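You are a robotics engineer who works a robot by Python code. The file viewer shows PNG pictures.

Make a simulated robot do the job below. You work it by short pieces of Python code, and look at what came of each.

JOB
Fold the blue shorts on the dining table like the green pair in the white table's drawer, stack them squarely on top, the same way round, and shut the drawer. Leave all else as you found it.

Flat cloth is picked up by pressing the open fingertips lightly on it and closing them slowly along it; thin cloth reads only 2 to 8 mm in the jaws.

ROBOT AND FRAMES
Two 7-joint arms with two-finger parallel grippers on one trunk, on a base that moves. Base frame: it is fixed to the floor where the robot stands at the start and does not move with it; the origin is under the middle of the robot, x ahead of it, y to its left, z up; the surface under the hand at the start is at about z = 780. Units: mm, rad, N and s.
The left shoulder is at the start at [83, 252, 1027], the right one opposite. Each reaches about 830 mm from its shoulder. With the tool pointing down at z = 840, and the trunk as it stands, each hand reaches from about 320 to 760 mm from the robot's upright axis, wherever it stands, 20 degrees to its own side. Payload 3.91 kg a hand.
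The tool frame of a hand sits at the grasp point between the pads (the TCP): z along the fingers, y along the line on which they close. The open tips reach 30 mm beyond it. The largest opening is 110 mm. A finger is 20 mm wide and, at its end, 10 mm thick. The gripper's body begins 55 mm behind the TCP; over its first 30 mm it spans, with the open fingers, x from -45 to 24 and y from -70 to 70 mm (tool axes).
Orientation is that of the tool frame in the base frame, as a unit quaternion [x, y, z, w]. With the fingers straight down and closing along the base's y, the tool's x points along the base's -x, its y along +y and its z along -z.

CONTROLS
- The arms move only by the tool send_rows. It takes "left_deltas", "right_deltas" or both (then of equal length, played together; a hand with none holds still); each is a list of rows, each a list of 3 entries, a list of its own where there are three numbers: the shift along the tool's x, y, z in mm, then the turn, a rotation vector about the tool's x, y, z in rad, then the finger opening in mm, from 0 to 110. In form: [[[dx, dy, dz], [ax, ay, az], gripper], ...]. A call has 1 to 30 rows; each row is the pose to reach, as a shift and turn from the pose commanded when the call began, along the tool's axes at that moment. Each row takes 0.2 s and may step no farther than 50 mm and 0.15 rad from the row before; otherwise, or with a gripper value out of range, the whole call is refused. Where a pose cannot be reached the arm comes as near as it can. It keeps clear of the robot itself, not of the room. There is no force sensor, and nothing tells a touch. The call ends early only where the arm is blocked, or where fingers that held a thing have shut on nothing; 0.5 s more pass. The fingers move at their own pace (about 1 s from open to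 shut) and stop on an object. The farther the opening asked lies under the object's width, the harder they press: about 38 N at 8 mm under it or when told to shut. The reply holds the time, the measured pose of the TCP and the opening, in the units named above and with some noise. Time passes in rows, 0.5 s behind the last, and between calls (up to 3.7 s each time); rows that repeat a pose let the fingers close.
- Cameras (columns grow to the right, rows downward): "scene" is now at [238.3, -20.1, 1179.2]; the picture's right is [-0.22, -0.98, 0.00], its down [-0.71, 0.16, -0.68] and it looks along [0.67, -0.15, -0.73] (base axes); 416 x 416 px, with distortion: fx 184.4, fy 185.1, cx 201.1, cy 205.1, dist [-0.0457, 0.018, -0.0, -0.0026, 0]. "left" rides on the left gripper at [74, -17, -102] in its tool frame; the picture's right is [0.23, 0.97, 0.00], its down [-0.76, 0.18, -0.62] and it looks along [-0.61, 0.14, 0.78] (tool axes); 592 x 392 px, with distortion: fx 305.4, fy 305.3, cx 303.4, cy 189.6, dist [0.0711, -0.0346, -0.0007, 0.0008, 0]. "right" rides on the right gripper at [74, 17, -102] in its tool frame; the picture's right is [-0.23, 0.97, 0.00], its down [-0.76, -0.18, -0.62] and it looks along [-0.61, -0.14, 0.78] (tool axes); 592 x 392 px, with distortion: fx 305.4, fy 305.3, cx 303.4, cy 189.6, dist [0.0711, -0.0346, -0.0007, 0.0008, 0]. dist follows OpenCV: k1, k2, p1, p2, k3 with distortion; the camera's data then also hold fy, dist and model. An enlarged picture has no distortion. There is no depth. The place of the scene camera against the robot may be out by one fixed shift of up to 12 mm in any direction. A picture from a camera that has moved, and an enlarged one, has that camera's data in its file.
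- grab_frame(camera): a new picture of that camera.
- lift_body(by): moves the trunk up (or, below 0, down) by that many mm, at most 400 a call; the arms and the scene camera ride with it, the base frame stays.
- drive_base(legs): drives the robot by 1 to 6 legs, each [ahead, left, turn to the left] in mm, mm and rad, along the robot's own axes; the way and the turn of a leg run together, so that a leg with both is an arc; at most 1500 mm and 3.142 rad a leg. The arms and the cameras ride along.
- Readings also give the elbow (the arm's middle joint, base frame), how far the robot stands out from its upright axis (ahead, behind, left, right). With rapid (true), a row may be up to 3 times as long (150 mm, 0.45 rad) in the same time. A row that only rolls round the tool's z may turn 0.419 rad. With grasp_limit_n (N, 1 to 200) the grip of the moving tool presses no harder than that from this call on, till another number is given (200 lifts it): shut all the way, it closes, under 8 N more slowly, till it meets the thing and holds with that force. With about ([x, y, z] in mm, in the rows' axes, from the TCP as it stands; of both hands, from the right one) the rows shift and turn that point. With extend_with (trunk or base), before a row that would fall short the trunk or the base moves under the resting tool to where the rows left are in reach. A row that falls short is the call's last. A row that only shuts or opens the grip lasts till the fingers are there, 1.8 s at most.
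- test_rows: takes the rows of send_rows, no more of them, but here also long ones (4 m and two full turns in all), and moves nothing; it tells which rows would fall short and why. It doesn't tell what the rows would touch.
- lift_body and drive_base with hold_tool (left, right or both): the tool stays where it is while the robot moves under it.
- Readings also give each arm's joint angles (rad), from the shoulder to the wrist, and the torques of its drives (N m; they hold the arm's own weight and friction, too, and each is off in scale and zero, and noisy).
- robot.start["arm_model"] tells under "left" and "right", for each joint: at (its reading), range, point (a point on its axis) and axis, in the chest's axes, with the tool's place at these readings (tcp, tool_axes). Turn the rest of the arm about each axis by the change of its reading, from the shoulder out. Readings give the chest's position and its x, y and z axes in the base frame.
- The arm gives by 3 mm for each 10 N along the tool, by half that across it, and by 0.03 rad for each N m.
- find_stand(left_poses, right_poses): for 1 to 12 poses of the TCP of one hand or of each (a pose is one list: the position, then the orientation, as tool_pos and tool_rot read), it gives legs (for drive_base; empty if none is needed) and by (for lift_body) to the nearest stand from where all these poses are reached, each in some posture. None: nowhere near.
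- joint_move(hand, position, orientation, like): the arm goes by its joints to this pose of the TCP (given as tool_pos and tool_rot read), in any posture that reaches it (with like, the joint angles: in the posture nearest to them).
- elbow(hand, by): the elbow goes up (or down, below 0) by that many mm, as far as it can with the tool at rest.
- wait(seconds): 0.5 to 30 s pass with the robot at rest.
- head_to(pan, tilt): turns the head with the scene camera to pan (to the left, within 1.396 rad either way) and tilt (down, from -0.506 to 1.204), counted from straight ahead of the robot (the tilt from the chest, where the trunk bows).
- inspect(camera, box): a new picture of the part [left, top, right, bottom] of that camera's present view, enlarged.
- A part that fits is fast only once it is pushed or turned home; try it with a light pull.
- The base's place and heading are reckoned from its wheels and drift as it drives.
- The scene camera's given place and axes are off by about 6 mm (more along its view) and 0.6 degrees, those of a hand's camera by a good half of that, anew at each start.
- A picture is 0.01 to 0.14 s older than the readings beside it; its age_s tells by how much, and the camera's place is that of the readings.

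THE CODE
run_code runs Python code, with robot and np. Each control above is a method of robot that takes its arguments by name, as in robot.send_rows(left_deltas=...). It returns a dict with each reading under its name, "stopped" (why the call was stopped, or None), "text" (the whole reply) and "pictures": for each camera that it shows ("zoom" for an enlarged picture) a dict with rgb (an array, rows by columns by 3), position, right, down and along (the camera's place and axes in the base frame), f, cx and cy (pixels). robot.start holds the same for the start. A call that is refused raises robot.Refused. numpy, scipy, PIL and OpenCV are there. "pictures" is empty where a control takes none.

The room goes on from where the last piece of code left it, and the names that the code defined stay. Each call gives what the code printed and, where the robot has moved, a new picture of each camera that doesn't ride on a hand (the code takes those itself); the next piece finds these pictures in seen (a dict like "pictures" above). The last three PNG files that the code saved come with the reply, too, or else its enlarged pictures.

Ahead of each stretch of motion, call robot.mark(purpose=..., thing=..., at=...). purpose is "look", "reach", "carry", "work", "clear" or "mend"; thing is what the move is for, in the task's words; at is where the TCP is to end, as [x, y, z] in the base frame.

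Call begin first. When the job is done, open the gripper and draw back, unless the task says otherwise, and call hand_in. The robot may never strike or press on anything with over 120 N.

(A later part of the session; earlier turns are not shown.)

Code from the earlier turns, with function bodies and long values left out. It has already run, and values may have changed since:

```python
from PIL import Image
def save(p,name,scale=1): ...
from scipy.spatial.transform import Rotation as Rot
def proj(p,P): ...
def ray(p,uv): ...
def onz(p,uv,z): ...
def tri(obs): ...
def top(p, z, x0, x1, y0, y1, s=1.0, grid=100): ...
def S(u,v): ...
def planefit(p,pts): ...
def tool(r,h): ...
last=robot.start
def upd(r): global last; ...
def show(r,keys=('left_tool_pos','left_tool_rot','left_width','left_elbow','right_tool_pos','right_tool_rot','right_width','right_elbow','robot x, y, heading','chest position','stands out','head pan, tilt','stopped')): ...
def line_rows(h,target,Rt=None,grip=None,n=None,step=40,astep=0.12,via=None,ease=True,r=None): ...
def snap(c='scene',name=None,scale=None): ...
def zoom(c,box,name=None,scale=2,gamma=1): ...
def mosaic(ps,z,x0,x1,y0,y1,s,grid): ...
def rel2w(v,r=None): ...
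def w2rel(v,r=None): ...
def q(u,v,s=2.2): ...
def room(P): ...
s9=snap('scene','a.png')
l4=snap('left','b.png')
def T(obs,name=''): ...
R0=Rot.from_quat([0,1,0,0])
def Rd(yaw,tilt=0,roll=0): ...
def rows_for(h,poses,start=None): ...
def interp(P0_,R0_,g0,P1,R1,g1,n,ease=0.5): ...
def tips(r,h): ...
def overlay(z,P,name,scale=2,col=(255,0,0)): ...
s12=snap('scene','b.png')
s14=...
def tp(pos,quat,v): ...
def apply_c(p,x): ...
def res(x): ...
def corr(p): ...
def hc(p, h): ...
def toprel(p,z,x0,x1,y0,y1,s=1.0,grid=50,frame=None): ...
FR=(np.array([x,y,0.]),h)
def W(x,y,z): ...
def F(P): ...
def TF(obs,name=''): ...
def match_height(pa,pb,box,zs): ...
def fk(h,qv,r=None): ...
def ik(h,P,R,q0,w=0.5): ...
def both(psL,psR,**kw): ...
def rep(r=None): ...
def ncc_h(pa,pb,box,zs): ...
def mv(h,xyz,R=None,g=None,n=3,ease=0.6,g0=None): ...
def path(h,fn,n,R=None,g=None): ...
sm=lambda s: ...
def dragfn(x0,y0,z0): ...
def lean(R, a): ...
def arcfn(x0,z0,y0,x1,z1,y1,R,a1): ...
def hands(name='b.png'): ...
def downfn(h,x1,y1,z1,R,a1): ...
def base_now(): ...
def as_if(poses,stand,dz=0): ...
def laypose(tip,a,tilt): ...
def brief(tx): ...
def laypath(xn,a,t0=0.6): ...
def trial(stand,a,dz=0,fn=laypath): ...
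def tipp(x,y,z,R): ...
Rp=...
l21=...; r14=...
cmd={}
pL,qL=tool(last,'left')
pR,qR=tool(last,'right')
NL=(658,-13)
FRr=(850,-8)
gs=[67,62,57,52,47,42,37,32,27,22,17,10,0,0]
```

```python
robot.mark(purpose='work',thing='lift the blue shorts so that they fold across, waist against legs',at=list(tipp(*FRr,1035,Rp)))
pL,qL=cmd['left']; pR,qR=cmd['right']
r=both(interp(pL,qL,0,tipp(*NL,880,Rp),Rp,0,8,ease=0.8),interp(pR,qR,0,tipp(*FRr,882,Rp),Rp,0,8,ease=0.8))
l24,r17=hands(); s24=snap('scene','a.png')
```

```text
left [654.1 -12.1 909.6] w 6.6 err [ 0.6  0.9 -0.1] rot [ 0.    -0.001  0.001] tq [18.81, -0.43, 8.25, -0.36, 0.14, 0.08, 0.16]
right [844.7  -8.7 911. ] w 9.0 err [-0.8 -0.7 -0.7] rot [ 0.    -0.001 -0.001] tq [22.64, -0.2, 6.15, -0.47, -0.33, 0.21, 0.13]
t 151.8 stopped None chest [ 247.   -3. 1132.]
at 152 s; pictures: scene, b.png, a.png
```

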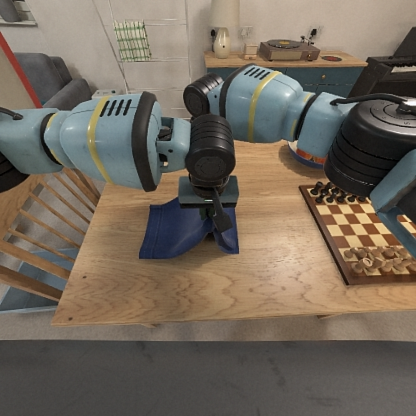

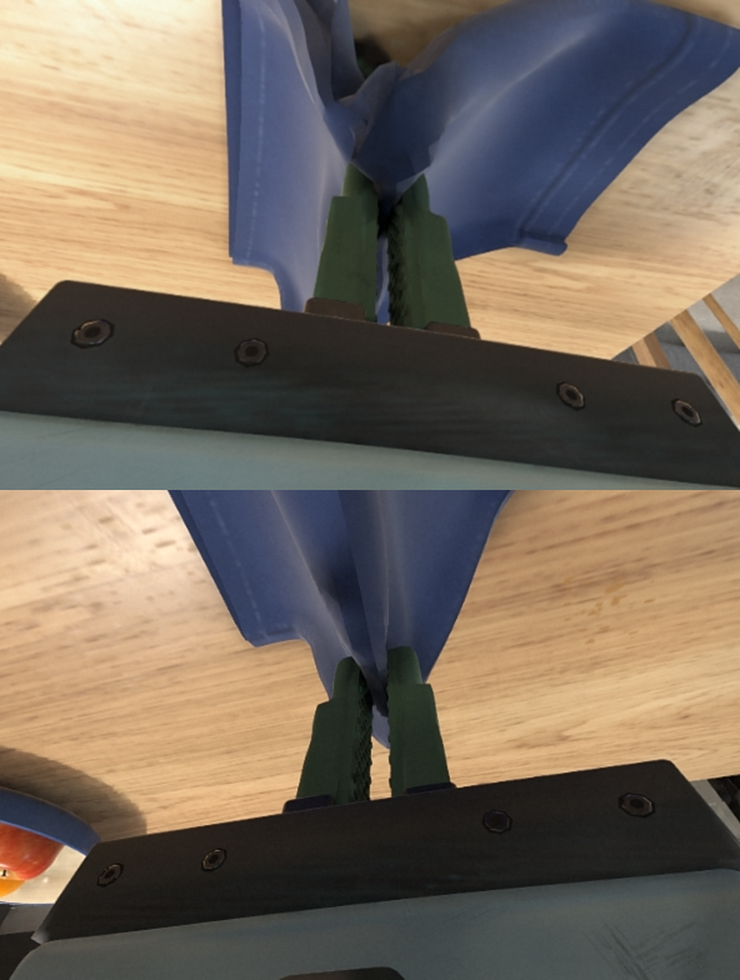

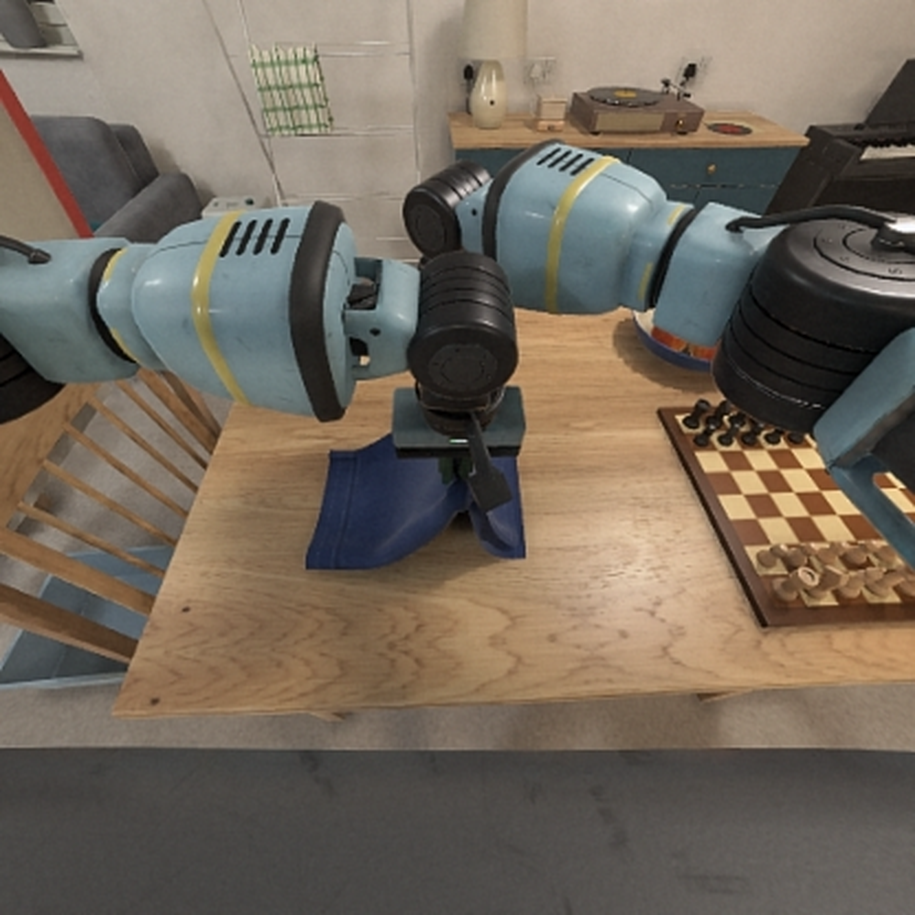

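```python
z29=zoom('scene',[170,195,250,275],'a.png',2.2,0.5)
z30=zoom('left',[170,0,440,180],'b.png',1.6,0.55)
z31=zoom('right',[170,40,420,220],'c.png',1.6,0.55)
```

```text
at 152 s; pictures: a.png, b.png, c.png
```

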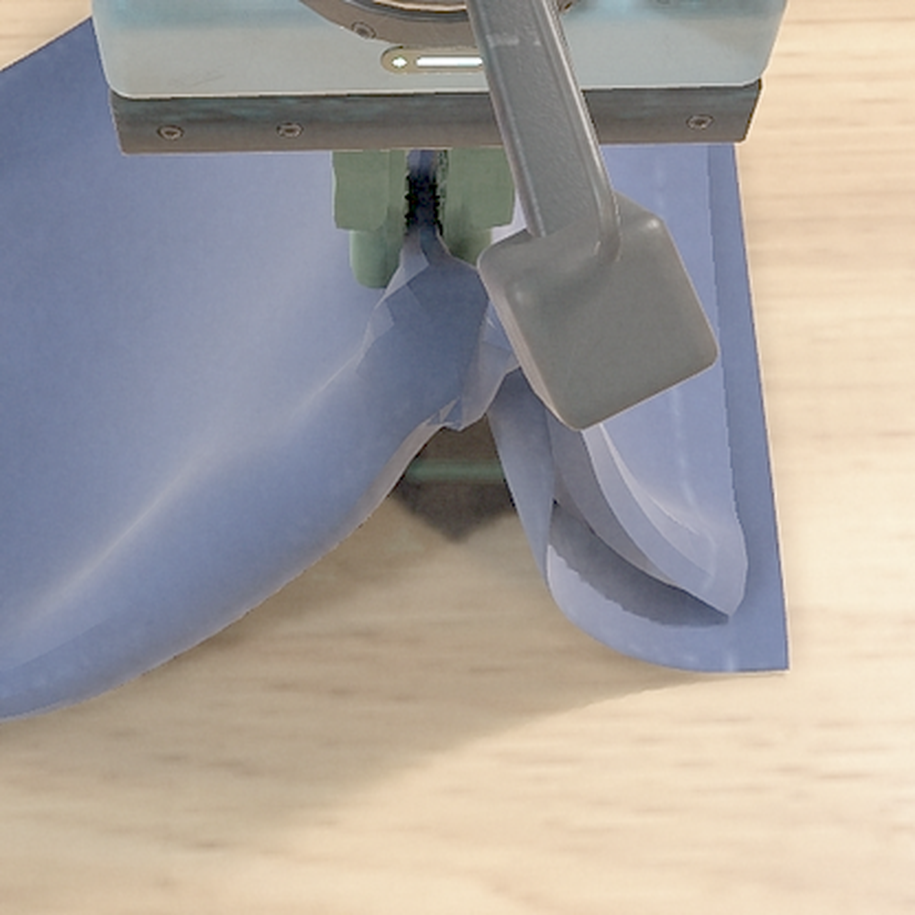

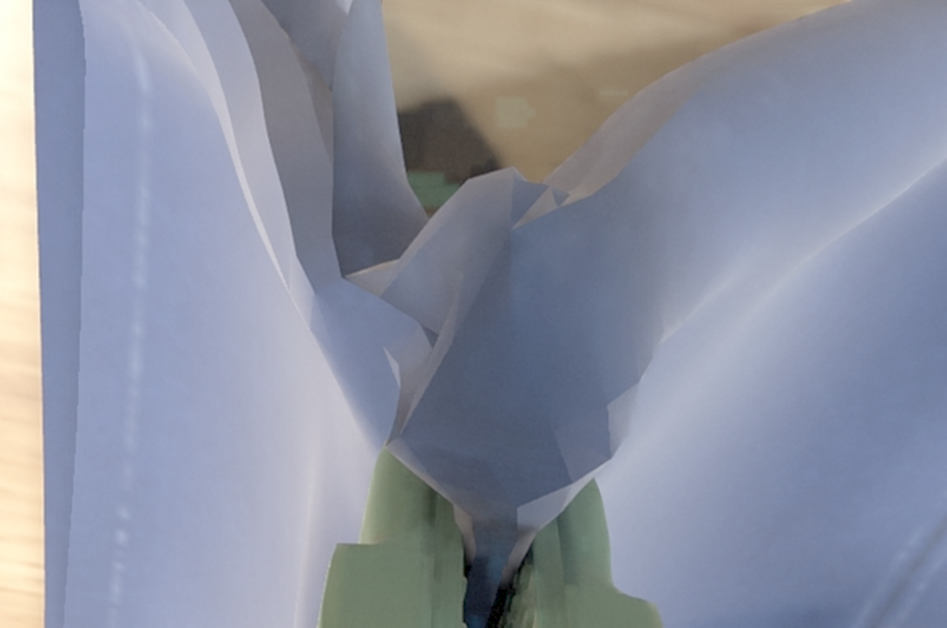

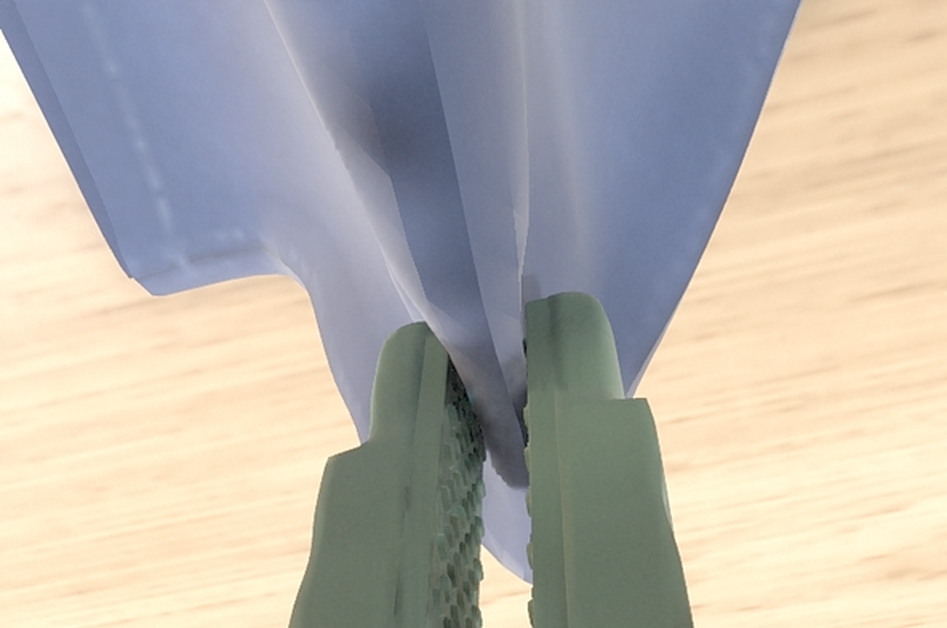

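```python
pL,qL=cmd['left']; pR,qR=cmd['right']
psL=interp(pL,qL,0,tipp(NL[0],NL[1],1038,Rp),Rp,0,9,ease=0.8); psR=interp(pR,qR,0,tipp(FRr[0],FRr[1],1040,Rp),Rp,0,9,ease=0.8)
tx=robot.test_rows(left_deltas=rows_for('left',psL),right_deltas=rows_for('right',psR))['text']; print(tx)
if 'every row' in tx:
    r=both(psL,psR)
    l25,r18=hands(); s25=snap('scene','a.png')
    z32=zoom('scene',[150,130,280,270],'c.png',2.2,0.5)
print('chair post',tri([(corr(s14),q(622,368)),(corr(s12),q(650,318))]))
```

```text
every row is in reach
left [ 653.9  -12.  1067. ] w 6.6 err [ 0.4  1.  -0.7] rot [-0.001 -0.001 -0.005] tq [17.87, 0.34, 7.83, -1.72, 0.07, 0.12, 0.22]
right [ 844.5   -8.6 1069.3] w 8.8 err [-1.  -0.6 -0.4] rot [ 0.002 -0.    -0.003] tq [22.03, 0.73, 5.1, -1.71, -0.4, 0.31, 0.12]
t 154.1 stopped None chest [ 246.   -3. 1133.]
chair post (array([973.6030776 , 273.75027995, 879.86683171]), [0.1680949723881637, 0.16809497238800425])
at 158 s; pictures: scene, b.png, a.png, c.png
```

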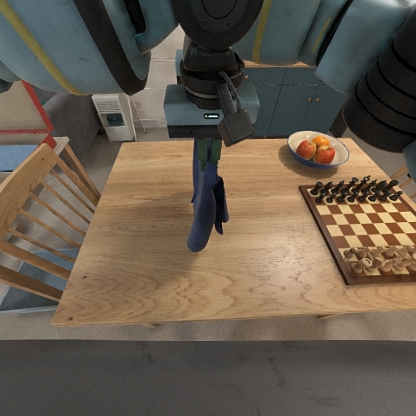

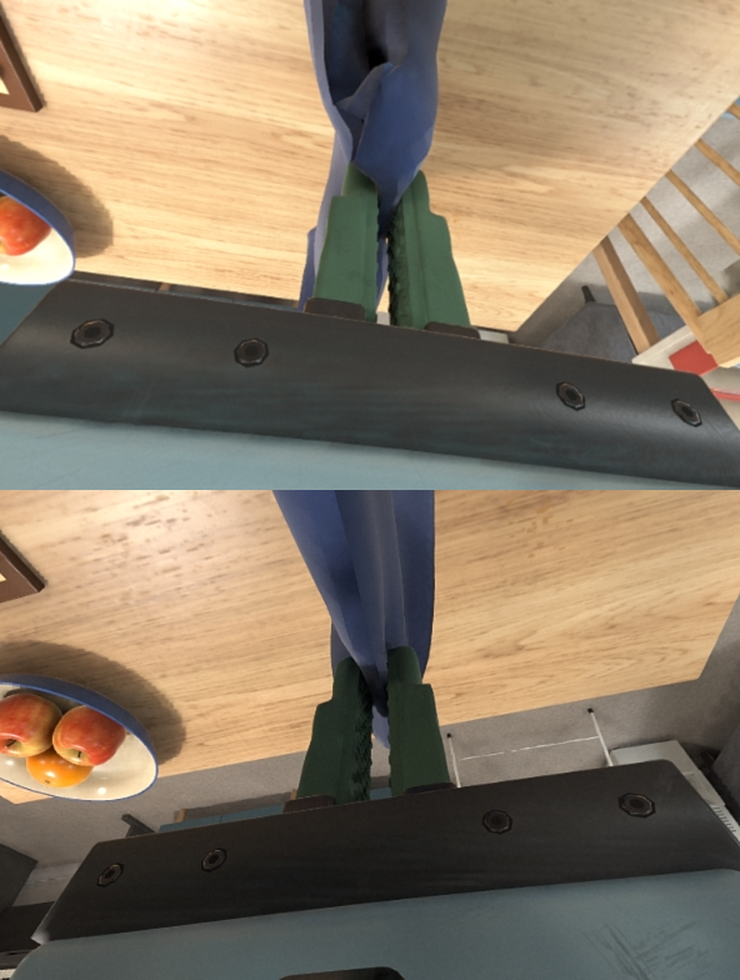

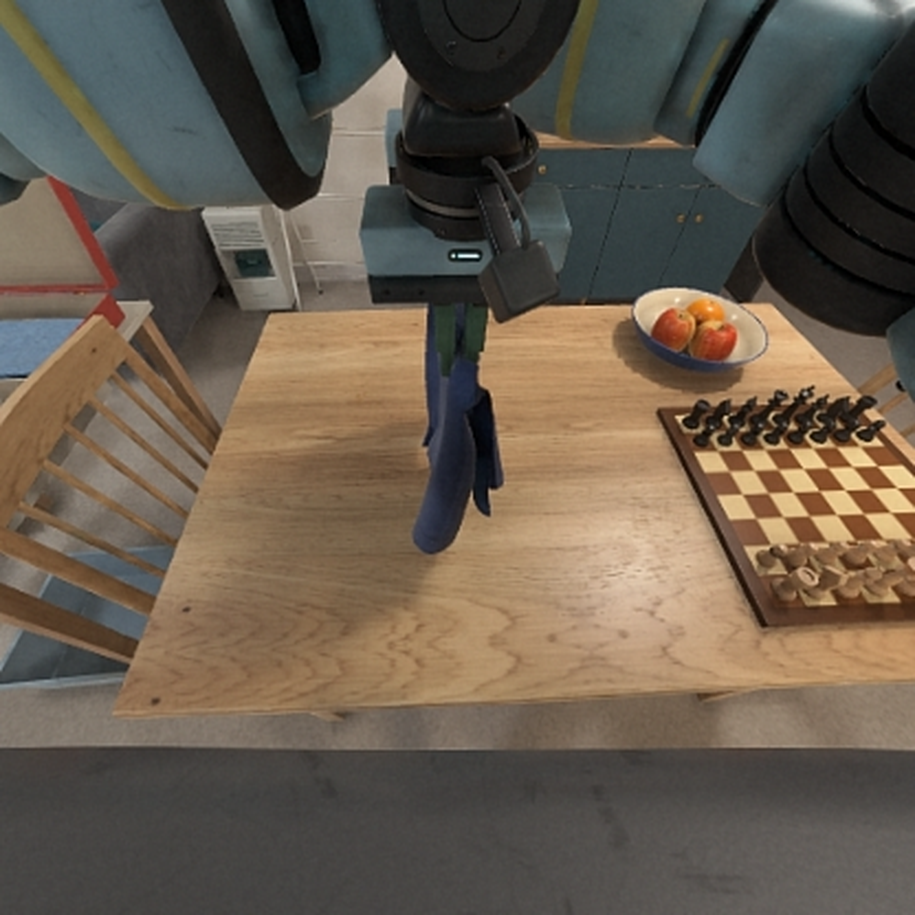

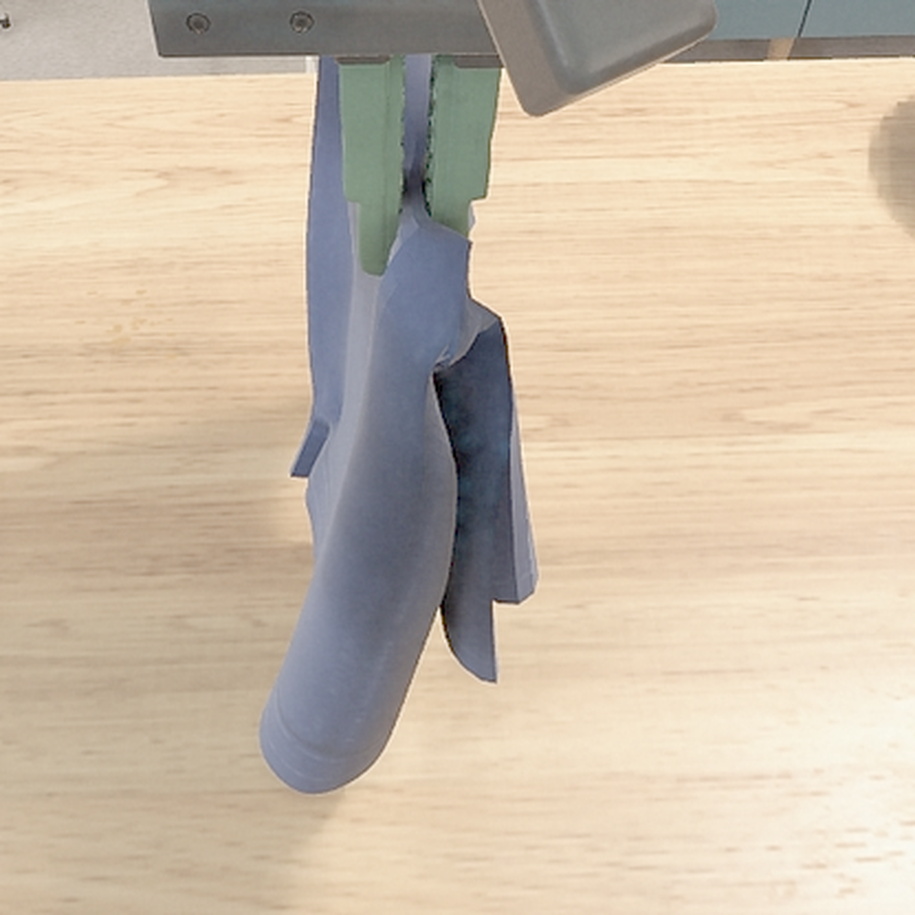

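```python
print(tri([(corr(s9),q(626,459)),(hc(l4,'left'),q(229,302,1.5))]))
for z in (890,910): print(onz(corr(s14),q(620,365),z).round(),onz(corr(s12),q(650,316),z).round(),onz(corr(s25),q(0,395),z).round())
def simlegs(legs,pts):
    o,h=base_now(); o=o[:2].copy(); out=[]
    for a,l,t in legs:
        for i in range(20):
            hm=h+t/40; o+=np.array([a*np.cos(hm)-l*np.sin(hm),a*np.sin(hm)+l*np.cos(hm)])/20; h+=t/20
            out.append((o.copy(),h,[o+np.array([p[0]*np.cos(h)-p[1]*np.sin(h),p[0]*np.sin(h)+p[1]*np.cos(h)]) for p in pts]))
    return out
legs=[[-300,80,0],[-40,590,0.56]]
o=simlegs(legs,[(715,0),(400,0),(-300,0)])
for e in o[19::2]+[o[-1]]: print(e[0].round(),round(e[1],2),[p.round() for p in e[2]])
```

```text
(array([960.0323099 , 265.0340759 , 879.12434352]), [4.221689188658089, 4.221689188657975])
[980. 266. 890.] [986. 266. 890.] [799. 258. 890.]
[1007.  252.  910.] [1021.  248.  910.] [823. 288. 910.]
[1739.  682.] 3.03 [array([1028.,  759.]), array([1342.,  725.]), array([2038.,  650.])]
[1739.  623.] 3.09 [array([1025.,  660.]), array([1339.,  644.]), array([2038.,  608.])]
[1741.  564.] 3.15 [array([1026.,  561.]), array([1341.,  562.]), array([2041.,  565.])]
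[1747.  505.] 3.2 [array([1033.,  462.]), array([1348.,  481.]), array([2047.,  523.])]
[1756.  447.] 3.26 [array([1046.,  364.]), array([1359.,  400.]), array([2054.,  481.])]
[1769.  389.] 3.31 [array([1064.,  267.]), array([1375.,  321.]), array([2064.,  440.])]
[1784.  332.] 3.37 [array([1088.,  170.]), array([1395.,  242.]), array([2077.,  400.])]
[1803.  276.] 3.43 [array([1117.,   76.]), array([1419.,  164.]), array([2091.,  360.])]
[1825.  221.] 3.48 [array([1151.,  -17.]), array([1448.,   88.]), array([2108.,  321.])]
[1850.  167.] 3.54 [array([1190., -108.]), array([1481.,   13.]), array([2127.,  283.])]
[1878.  115.] 3.59 [array([1235., -197.]), array([1518.,  -59.]), array([2148.,  246.])]
[1878.  115.] 3.59 [array([1235., -197.]), array([1518.,  -59.]), array([2148.,  246.])]
at 158 s; pictures: none, as the robot has not moved
```

```python
def solve_leg(p,h,target,ht):
    t=ht-h; d=np.array(target)-p; hm=h+t/2; k=(t/2)/np.sin(t/2) if abs(t)>1e-6 else 1
    return [float(k*(d[0]*np.cos(hm)+d[1]*np.sin(hm))),float(k*(-d[0]*np.sin(hm)+d[1]*np.cos(hm))),float(t)]
o,h=base_now(); h=h%(2*np.pi)
l1_=solve_leg(o[:2],h,(1745,700),h); l2_=solve_leg(np.array([1745,700.]),h,(1765,350),3.38); l3_=solve_leg(np.array([1765,350.]),3.38,(1688,135),3.59)
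legs=[l1_,l2_,l3_]; print(np.round(legs,2))
sim=simlegs(legs,[(715,0),(400,0),(-300,0)])
print(min(np.linalg.norm(e[2][0]-[970,265]) for e in sim), sim[-1])
robot.mark(purpose='carry',thing='the folded blue shorts, onto the green pair in the drawer',at=[1085,-10,720])
r=upd(robot.drive_base(legs=legs)); cmd={}; show(r); print(r['t'])
s26=snap('scene','a.png'); l26,r19=hands()
```

```text
[[-3.0372e+02  6.1720e+01  0.0000e+00]
 [ 2.8600e+00  3.5232e+02  3.5000e-01]
 [ 1.4516e+02  1.7685e+02  2.1000e-01]]
81.77825954163993 (array([1687.99989629,  134.9946372 ]), np.float64(3.589999999999996), [array([1043.68571902, -174.97994397]), array([1327.5444125,  -38.4177159]), array([1958.34150913,  265.05390202])])
left_tool_pos: [1261.4, -43.8, 1067.0]; left_tool_rot: [0.973, 0.218, -0.074, 0.014]; left_width: 6.4; left_elbow: [1448.0, -291.0, 1205.0]; right_tool_pos: [1088.1, -125.3, 1068.8]; right_tool_rot: [0.973, 0.219, -0.073, 0.015]; right_width: 7.3; right_elbow: [1243.8, 161.2, 1202.0]; robot x, y, heading: [1678.8, 134.1, -2.716]; chest position: [1636.7, 114.3, 1132.6]; stands out: [680.0, 300.0, 350.0, 310.0]; head pan, tilt: [0.0, 0.901]; stopped: None
166.0
at 169 s; pictures: scene, a.png, b.png
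```

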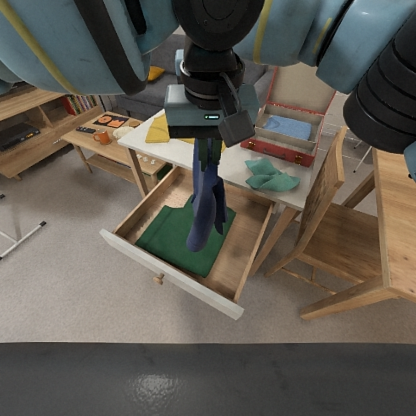

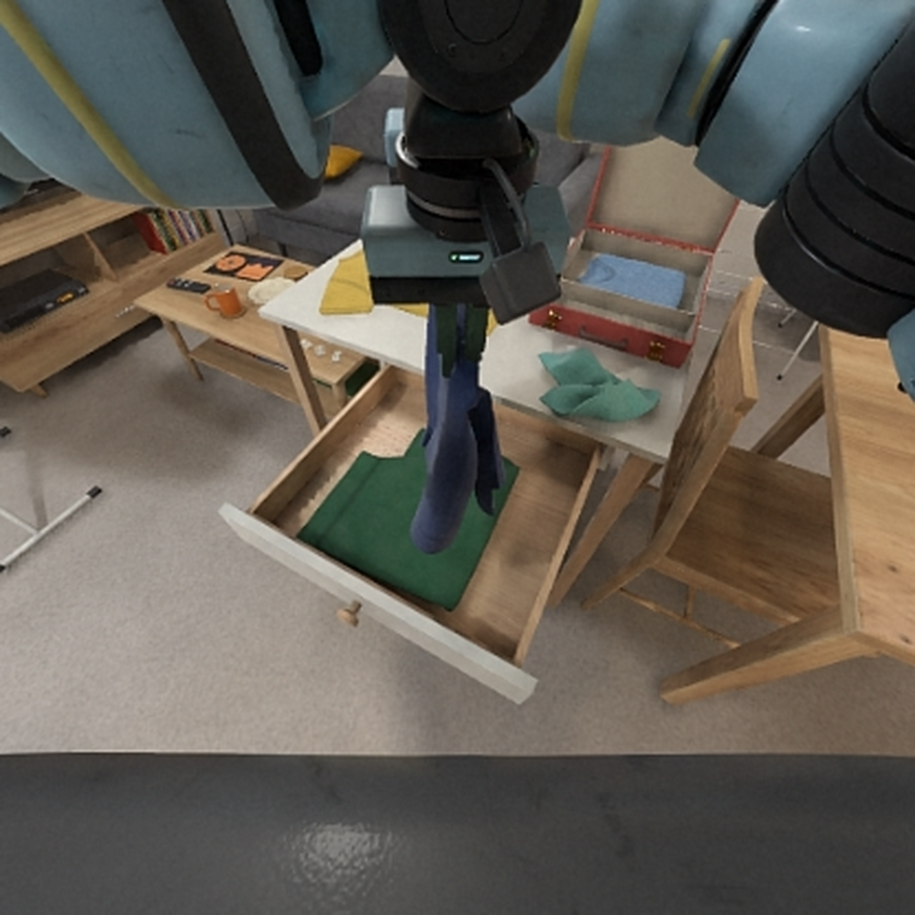

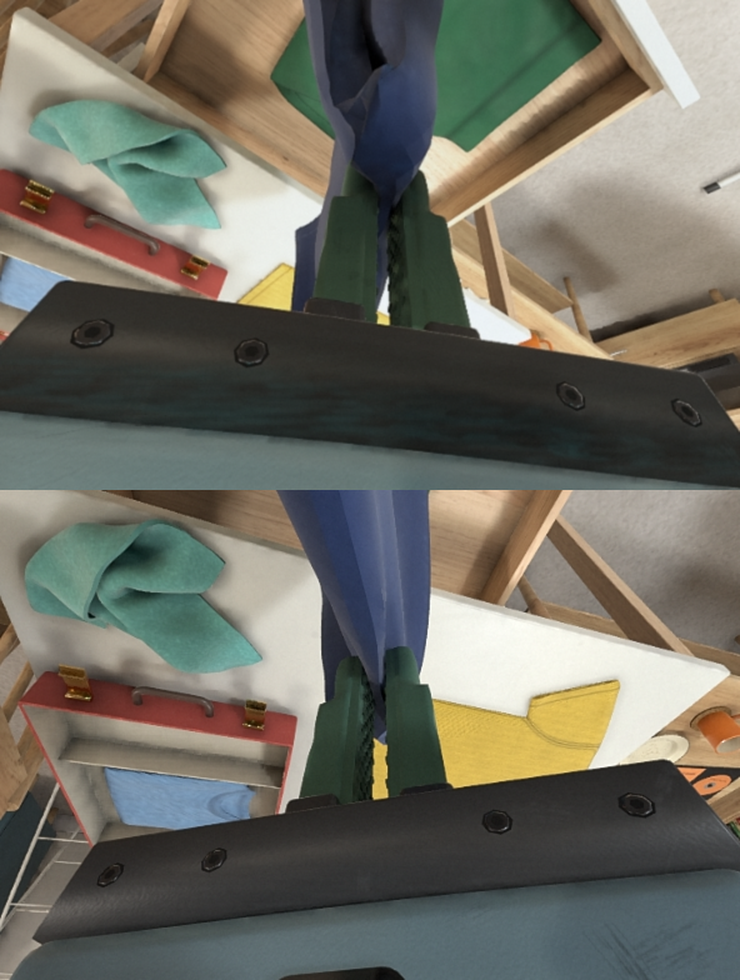

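```python
FRold=FR
FR=(np.array([0,0,0.]),0.0)
c=corr(s26); cl=hc(l26,'left')
g_wn=TF([(c,q(297,537)),(cl,q(601,41,1.25))],'waist near')
g_wf=TF([(c,q(362,452)),(cl,q(468,151,1.25))],'waist far')
g_ff=TF([(c,q(520,467)),(cl,q(272,78,1.25))],'fold far')
for nm,u in [('waist near',(297,537)),('waist far',(362,452)),('fold near',(453,611)),('fold far',(520,467))]: print(nm,onz(c,q(*u),676).round())
for nm,u in [('waist near',(601,41)),('waist far',(468,151)),('fold far',(272,78))]: print('L',nm,onz(cl,q(*u,1.25),676).round())
TF([(c,q(220,511)),(cl,q(699,100,1.25))],'front top left outer')
TF([(c,q(247,513)),(cl,q(663,88,1.25))],'left wall top front')
print('knob',onz(c,q(348,616),710.5).round())
for z in (735,745): print(z,'front inner',onz(c,q(226,504),z).round(),onz(c,q(539,681),z).round(),'right wall',onz(c,q(517,662),z).round(),onz(c,q(600,446),z).round())
print('table edge',onz(c,q(259,312),768).round(),onz(c,q(667,458),768).round())
z33=zoom('scene',[130,140,250,270],'a.png',2.2,0.5)
Image.fromarray(top(c,676,950,1450,-420,200,1.5,50)[::-1,::-1]).save('b.png')
print(tool(last,'left')[0]+tool(last,'left')[1].apply([0,0,30]),tool(last,'right')[0]+tool(last,'right')[1].apply([0,0,30]))
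```

```text
waist near [1341.8 -266.5  699.6] [1. 1.]
waist far [1154.9 -266.2  690.2] [0.9 0.9]
fold far [1076.7   -0.   696.9] [2. 2.]
waist near [1335. -281.  676.]
waist far [1146. -275.  676.]
fold near [1338.  -10.  676.]
fold far [1060.    0.  676.]
L waist near [1342. -280.  676.]
L waist far [1150. -274.  676.]
L fold far [1066.   -2.  676.]
front top left outer [1370.9 -360.5  758.6] [0.4 0.4]
left wall top front [1355.  -328.4  749.4] [0.5 0.5]
knob [1411. -131.  710.]
735 front inner [1352. -379.  735.] [1387.  119.  735.] right wall [1378.   89.  735.] [1008.  115.  735.]
745 front inner [1355. -371.  745.] [1389.  118.  745.] right wall [1381.   88.  745.] [1017.  114.  745.]
table edge [ 965. -626.  768.] [1020.  212.  768.]
[1257.2626897   -45.5853739  1037.34034553] [1084.03635153 -127.13447239 1039.13315871]
at 170 s; pictures: a.png, b.png
```

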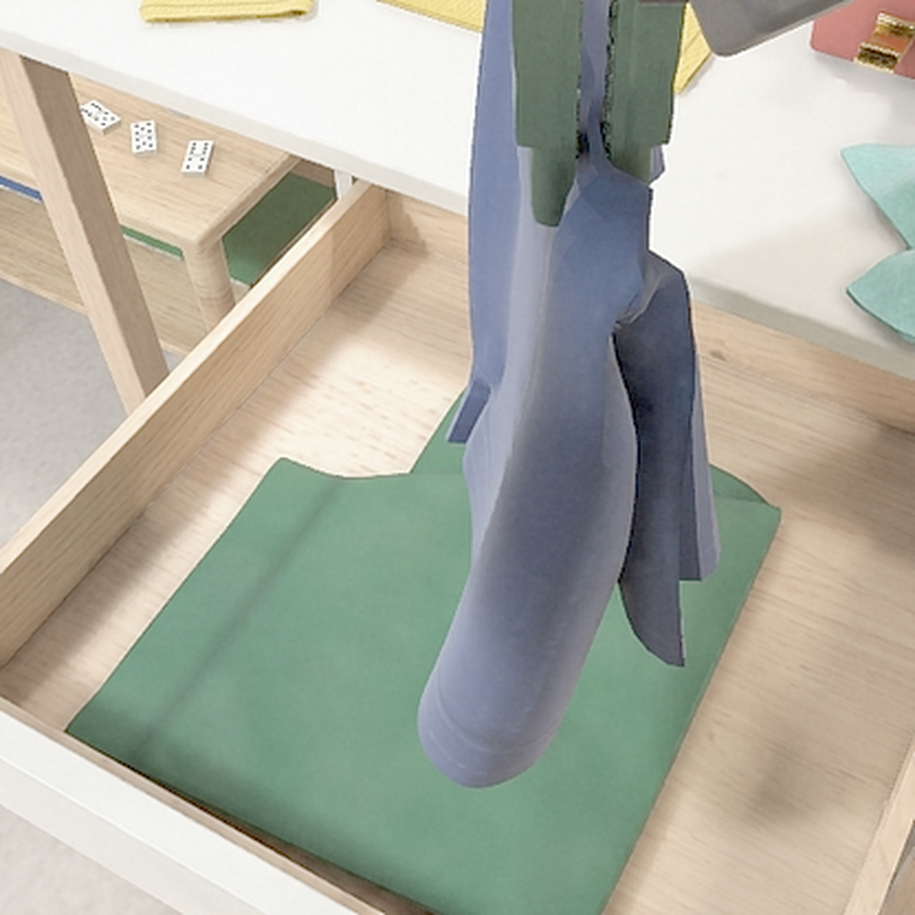

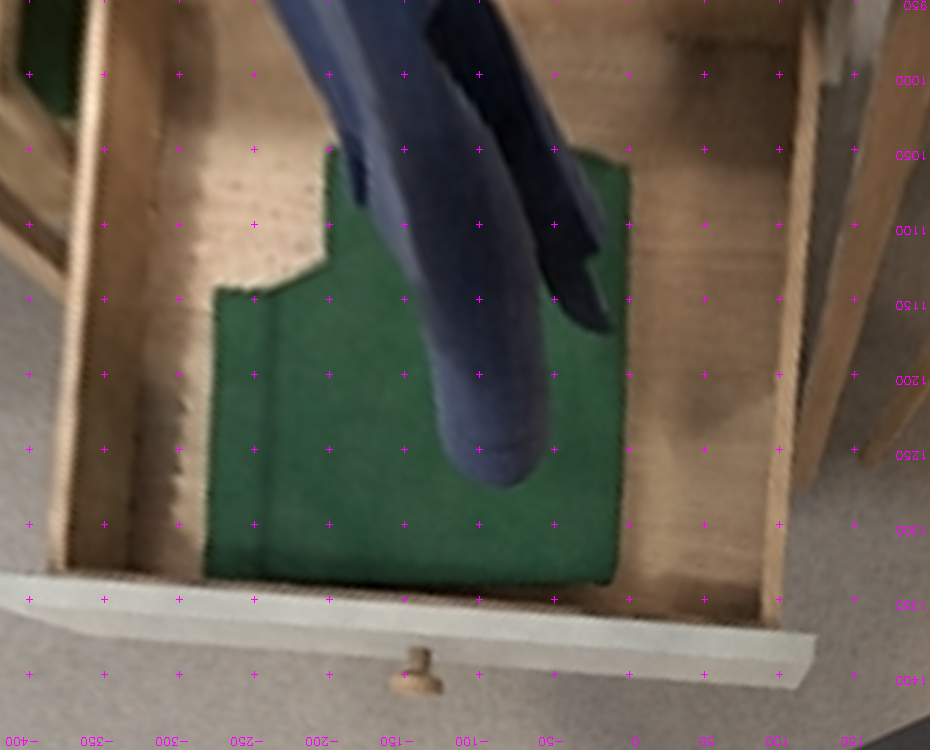

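```python
YG=np.pi-0.033
def pair(tipN,yaw,tilt,a=0.15,sep=191.4,g=0):
    R=Rot.from_euler('z',yaw)*Rot.from_euler('x',tilt)*Rot.from_euler('y',-a)*R0
    tipN=np.array(tipN,float); tipF=tipN+sep*np.array([np.cos(yaw),np.sin(yaw),0])+[0,0,2]
    return (tipN-R.apply([0,0,30]),R,g),(tipF-R.apply([0,0,30]),R,g)
def pairs(lst,**k):
    o=[pair(*e,**k) for e in lst]; return [e[0] for e in o],[e[1] for e in o]
pL,qL=tool(last,'left'); pR,qR=tool(last,'right')
tN=pL+qL.apply([0,0,30]); tF=pR+qR.apply([0,0,30]); yaw0=np.arctan2(*(tF-tN)[[1,0]])%(2*np.pi); print(yaw0,np.linalg.norm(tF-tN))
n=14; lst=[]
for i in range(1,n+1):
    s=sm(i/n)*0.85+0.15*i/n
    lst.append((tN+(np.array([1272,-262,1000])-tN)*np.array([s,s,s*s]),yaw0+(YG-yaw0)*s,0.55*s))
psL,psR=pairs(lst)
rest=[((1272,-275,935),YG,0.55),((1274,-203,842),YG,0.58),((1276,-133,792),YG,0.62),((1278,-34,708),YG,0.66)]
eL,eR=pairs(rest)
tx=robot.test_rows(left_deltas=rows_for('left',psL+eL),right_deltas=rows_for('right',psR+eR))['text']; print(tx)
print(np.round(rows_for('left',psL)[0][0],1),np.round(rows_for('left',psL)[0][1],3),np.round(rows_for('right',psR)[0][0],1),np.round(rows_for('right',psR)[0][1],3))
if 'every row' in tx:
    r=both(psL,psR)
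    s27=snap('scene','a.png'); l27,r20=hands()
    z34=zoom('scene',[80,110,240,270],'c.png',2.2,0.5)
```

```text
3.581580894966787 191.4701905760979
every row is in reach
[-1.8  4.2  0.3] [-0.016  0.001  0.014] [-1.7  2.2  0.1] [-0.013 -0.001  0.016]
left [1277.3 -246.2 1025.3] w 6.4 err [0.3 0.5 0. ] rot [ 0.001  0.    -0.002] tq [18.5, -0.78, 7.24, -2.34, -0.4, -0.41, 0.15]
right [1086.4 -240.2 1027.1] w 6.9 err [ 0.7  0.1 -0.2] rot [-0.001  0.003  0.002] tq [22.52, 0.63, 5.27, -0.32, -0.09, 0.78, 0.09]
t 173.1 stopped None chest [1637.  114. 1132.]
at 174 s; pictures: scene, a.png, b.png, c.png
```

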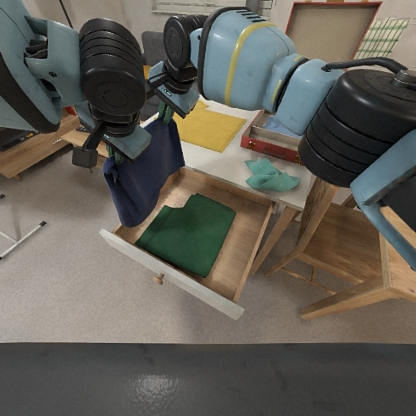

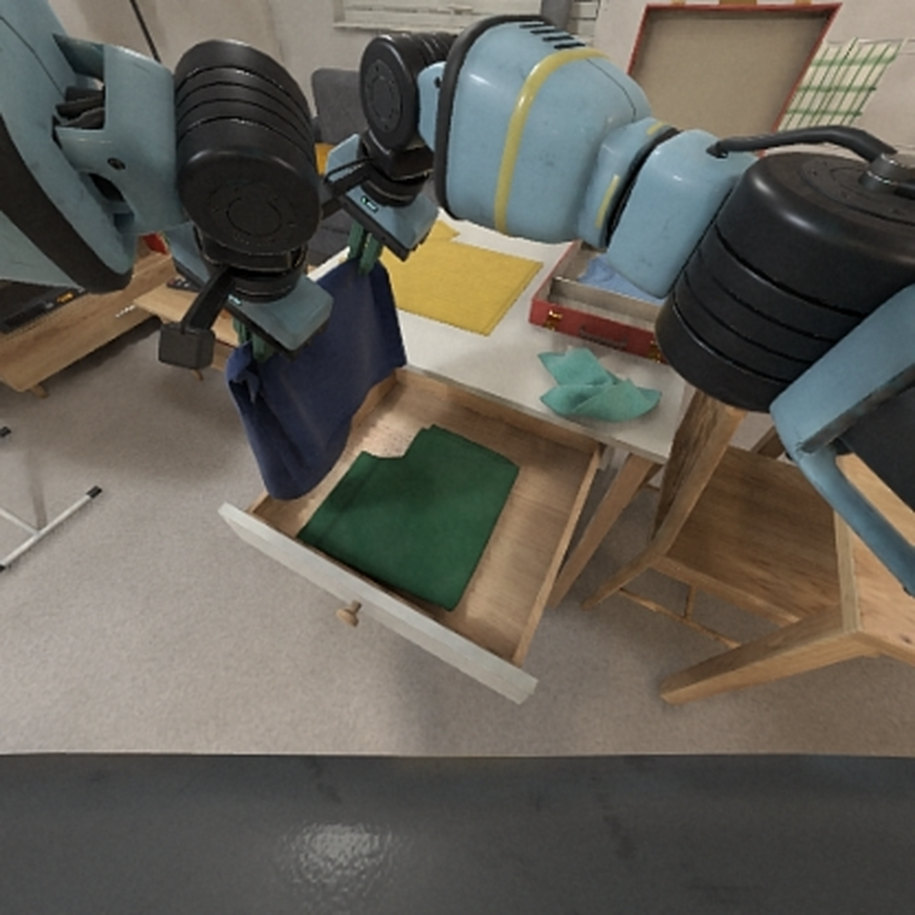

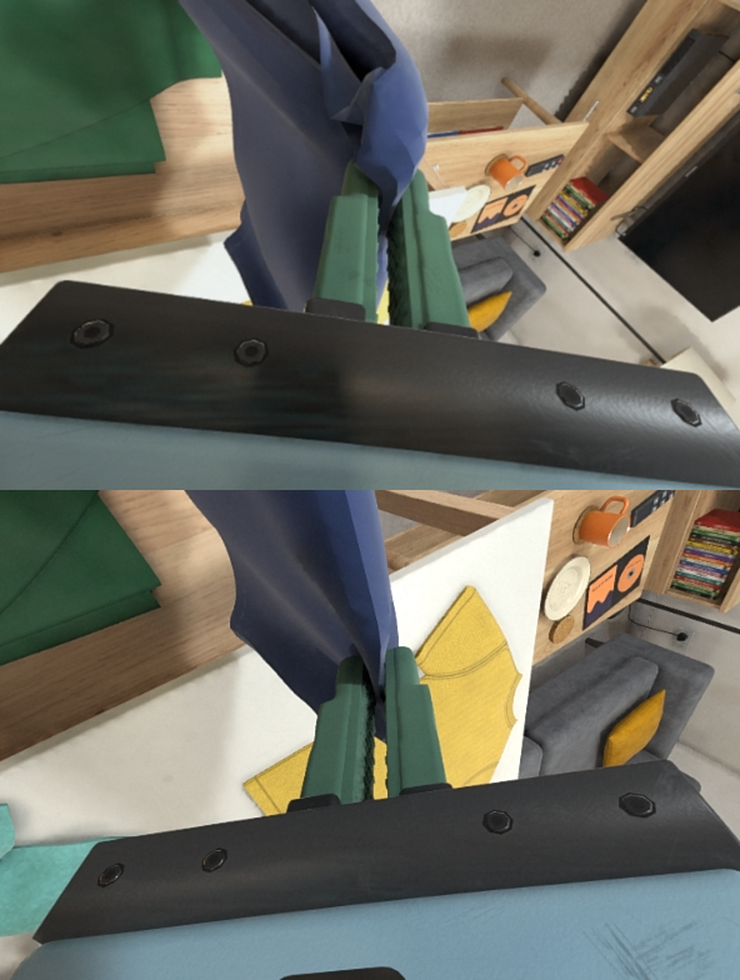

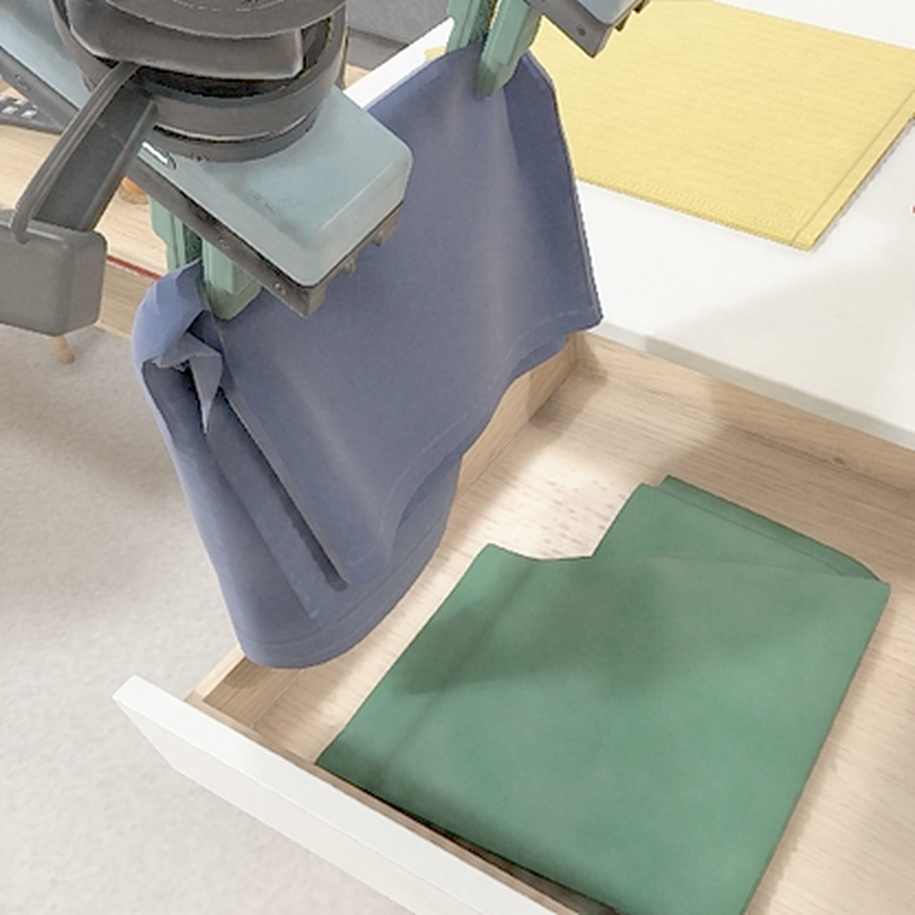

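```python
c=corr(z34)
for z in (745,755,765): print(z,[onz(c,q(*u),z).round() for u in [(247,655),(300,667),(385,615),(440,540)]])
for z in (830,840,850): print(z,[onz(c,q(*u),z).round() for u in [(318,628),(350,588),(385,565),(603,320)]])
TF([(c,q(603,320)),(hc(r20,'right'),q(231,138,1.25))],'hem outer')
TF([(c,q(603,320)),(hc(l27,'left'),q(224,243,1.25))],'hem outer')
for nm,u in [('waist near',(314,763)),('waist far',(487,545)),('fold far',(889,585)),('hem',(641,485)),('hem2',(667,476))]: print(nm,onz(c,q(*u),676).round())
TF([(c,q(641,485)),(hc(r20,'right'),q(162,94,1.25))],'green hem')
TF([(c,q(641,485)),(hc(l27,'left'),q(165,161,1.25))],'green hem')
TF([(c,q(487,545)),(hc(l27,'left'),q(221,76,1.25))],'green waist far')
print('inner front',[onz(c,q(*u),742).round() for u in [(190,693),(205,700),(500,880),(243,648)]])
```

```text
745 [array([1315., -322.,  745.]), array([1309., -288.,  745.]), array([1259., -264.,  745.]), array([1196., -266.,  745.])]
755 [array([1319., -315.,  755.]), array([1313., -282.,  755.]), array([1263., -258.,  755.]), array([1202., -259.,  755.])]
765 [array([1322., -308.,  765.]), array([1317., -275.,  765.]), array([1268., -252.,  765.]), array([1208., -253.,  765.])]
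830 [array([1319., -239.,  830.]), array([1292., -239.,  830.]), array([1272., -231.,  830.]), array([1053., -216.,  830.])]
840 [array([1323., -232.,  840.]), array([1297., -232.,  840.]), array([1278., -224.,  840.]), array([1063., -210.,  840.])]
850 [array([1327., -225.,  850.]), array([1302., -225.,  850.]), array([1283., -218.,  850.]), array([1073., -204.,  850.])]
hem outer [1038.9 -225.6  815.8] [1.1 1.1]
hem outer [1029.1 -230.5  805.7] [1.2 1.2]
waist near [1336. -283.  676.]
waist far [1146. -274.  676.]
fold far [1062.   -0.  676.]
hem [1049. -198.  676.]
hem2 [1033. -184.  676.]
green hem [1042.6 -201.3  668.1] [0.7 0.7]
green hem [1043.5 -201.   670.7] [1.3 1.3]
green waist far [1146.5 -273.1  678.2] [0.5 0.5]
inner front [array([1348., -337.,  742.]), array([1348., -326.,  742.]), array([1369., -119.,  742.]), array([1311., -329.,  742.])]
at 174 s; pictures: none, as the robot has not moved
```

```python
from scipy.interpolate import PchipInterpolator
def smooth(keys,n,e0=True,e1=True):
    K=np.array(keys,float); d=np.r_[0,np.cumsum(np.linalg.norm(np.diff(K[:,:3],axis=0),axis=1))]; f=PchipInterpolator(d/d[-1],K)
    ss=[0.55*i/n+0.45*sm(i/n) for i in range(1,n+1)]
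    return [(f(s)[:3],YG,float(f(s)[3])) for s in ss]
keys=[(1272,-262,1000,.55),(1274,-267,960,.55),(1275,-267,933,.55),(1276,-257,908,.56),(1276,-243,883,.57),(1277,-227,860,.58),(1277,-208,849,.585),(1277,-186,841,.59)]
psL,psR=pairs(smooth(keys,13))
r=both(psL,psR)
s28=snap('scene','a.png'); l28,r21=hands()
z35=zoom('scene',[100,150,240,290],'c.png',2.2,0.5)
```

```text
left [1282.4 -169.1  866. ] w 6.3 err [0.4 0.6 0.4] rot [0.004 0.002 0.004] tq [17.71, 0.5, 6.67, -0.18, -0.24, -0.46, 0.11]
right [1090.8 -162.8  867.8] w 6.9 err [0.1 0.5 0.2] rot [-0.    -0.004  0.002] tq [20.87, -1.55, 8.41, -0.09, -0.11, 0.6, 0.06]
t 176.5 stopped None chest [1637.  115. 1133.]
at 177 s; pictures: scene, a.png, b.png, c.png
```

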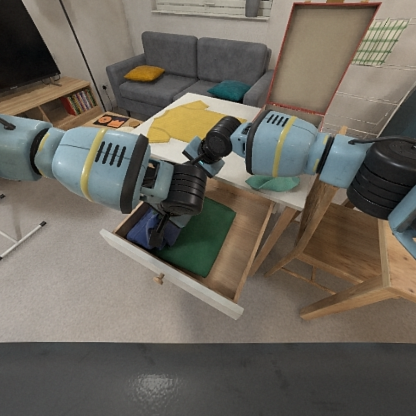

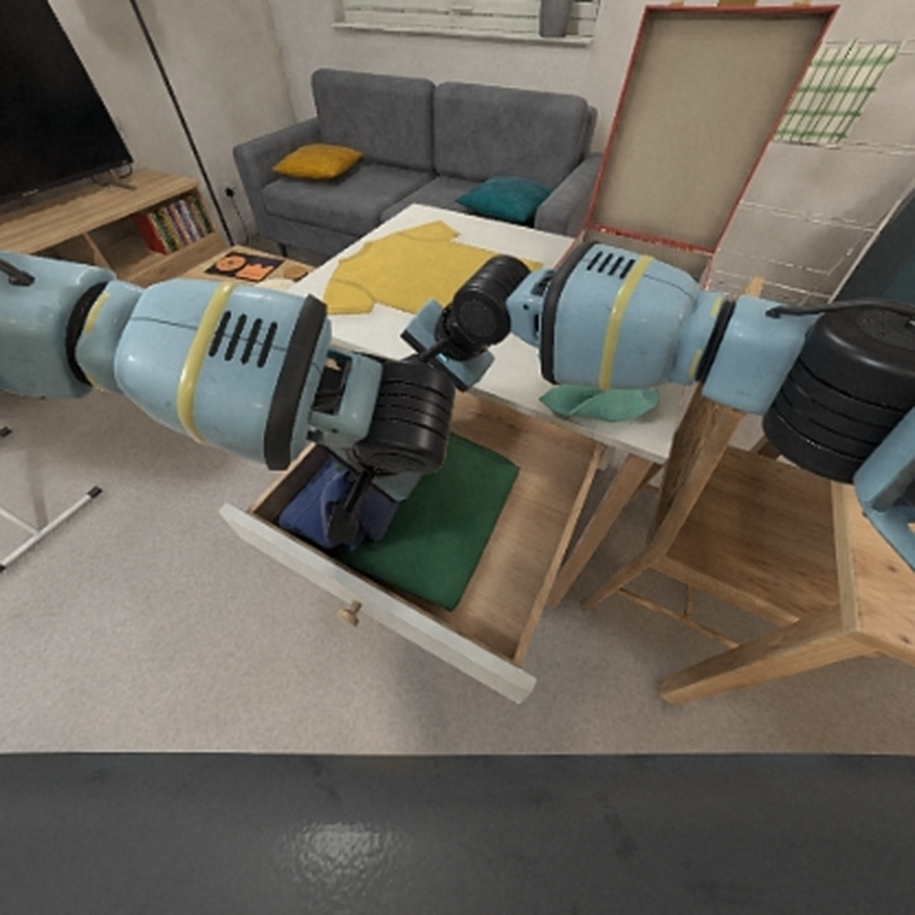

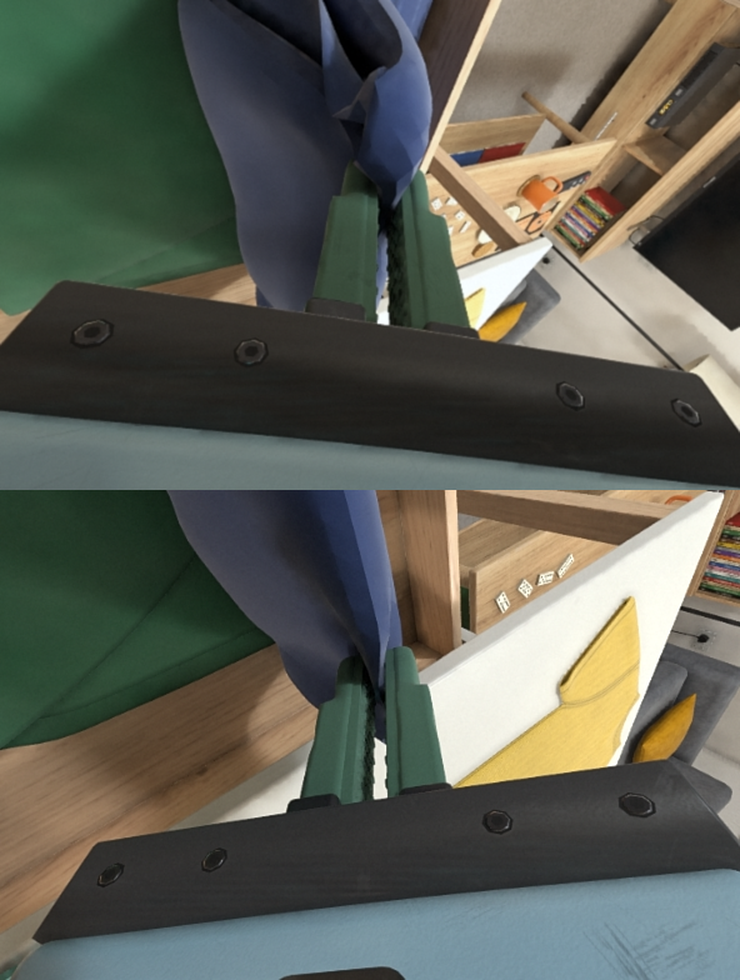

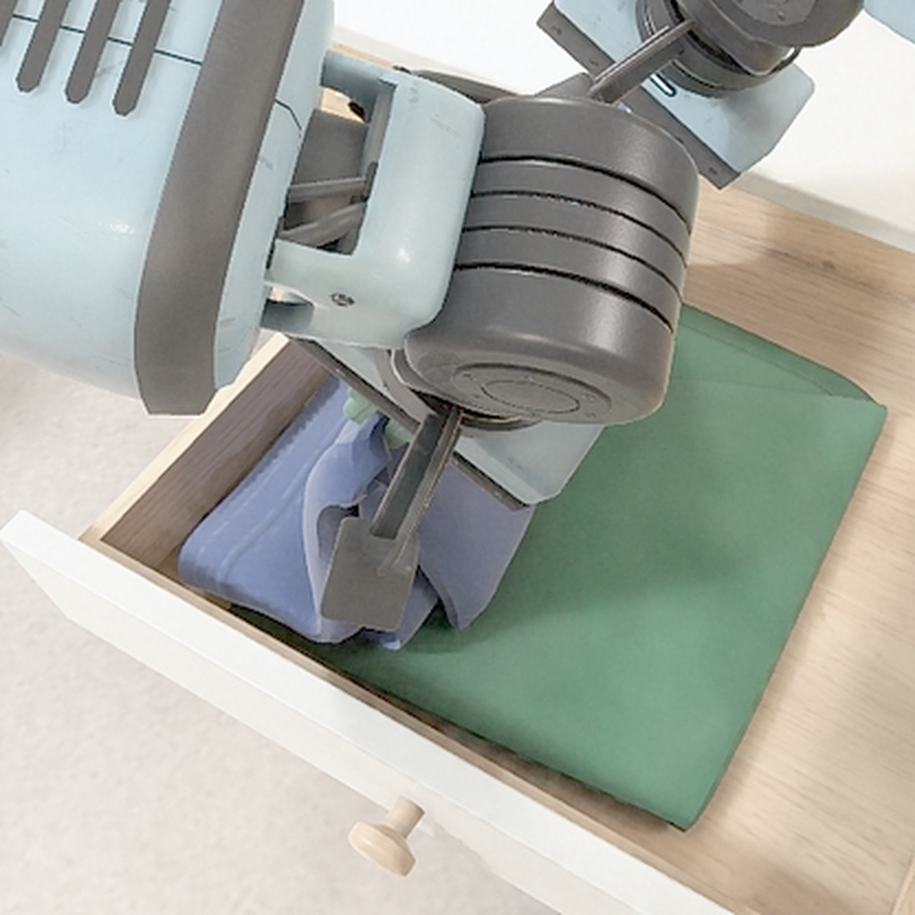

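```python
z36=zoom('scene',[125,205,190,270],'a.png',2.2,0.45)
z37=zoom('left',[100,0,400,260],'b.png',1.6,0.45)
z38=zoom('right',[100,0,380,190],'c.png',1.6,0.45)
c=corr(z35)
for z in (678,690,705): print(z,[onz(c,q(*u),z).round() for u in [(180,580),(337,380),(463,628),(397,648),(520,540),(320,642)]])
```

```text
678 [array([1332., -317.,  678.]), array([1182., -315.,  678.]), array([1294., -161.,  678.]), array([1318., -187.,  678.]), array([1235., -159.,  678.]), array([1331., -226.,  678.])]
690 [array([1336., -309.,  690.]), array([1188., -308.,  690.]), array([1298., -157.,  690.]), array([1322., -182.,  690.]), array([1240., -154.,  690.]), array([1335., -220.,  690.])]
705 [array([1340., -300.,  705.]), array([1197., -298.,  705.]), array([1303., -151.,  705.]), array([1326., -176.,  705.]), array([1247., -149.,  705.]), array([1339., -213.,  705.])]
at 177 s; pictures: a.png, b.png, c.png
```

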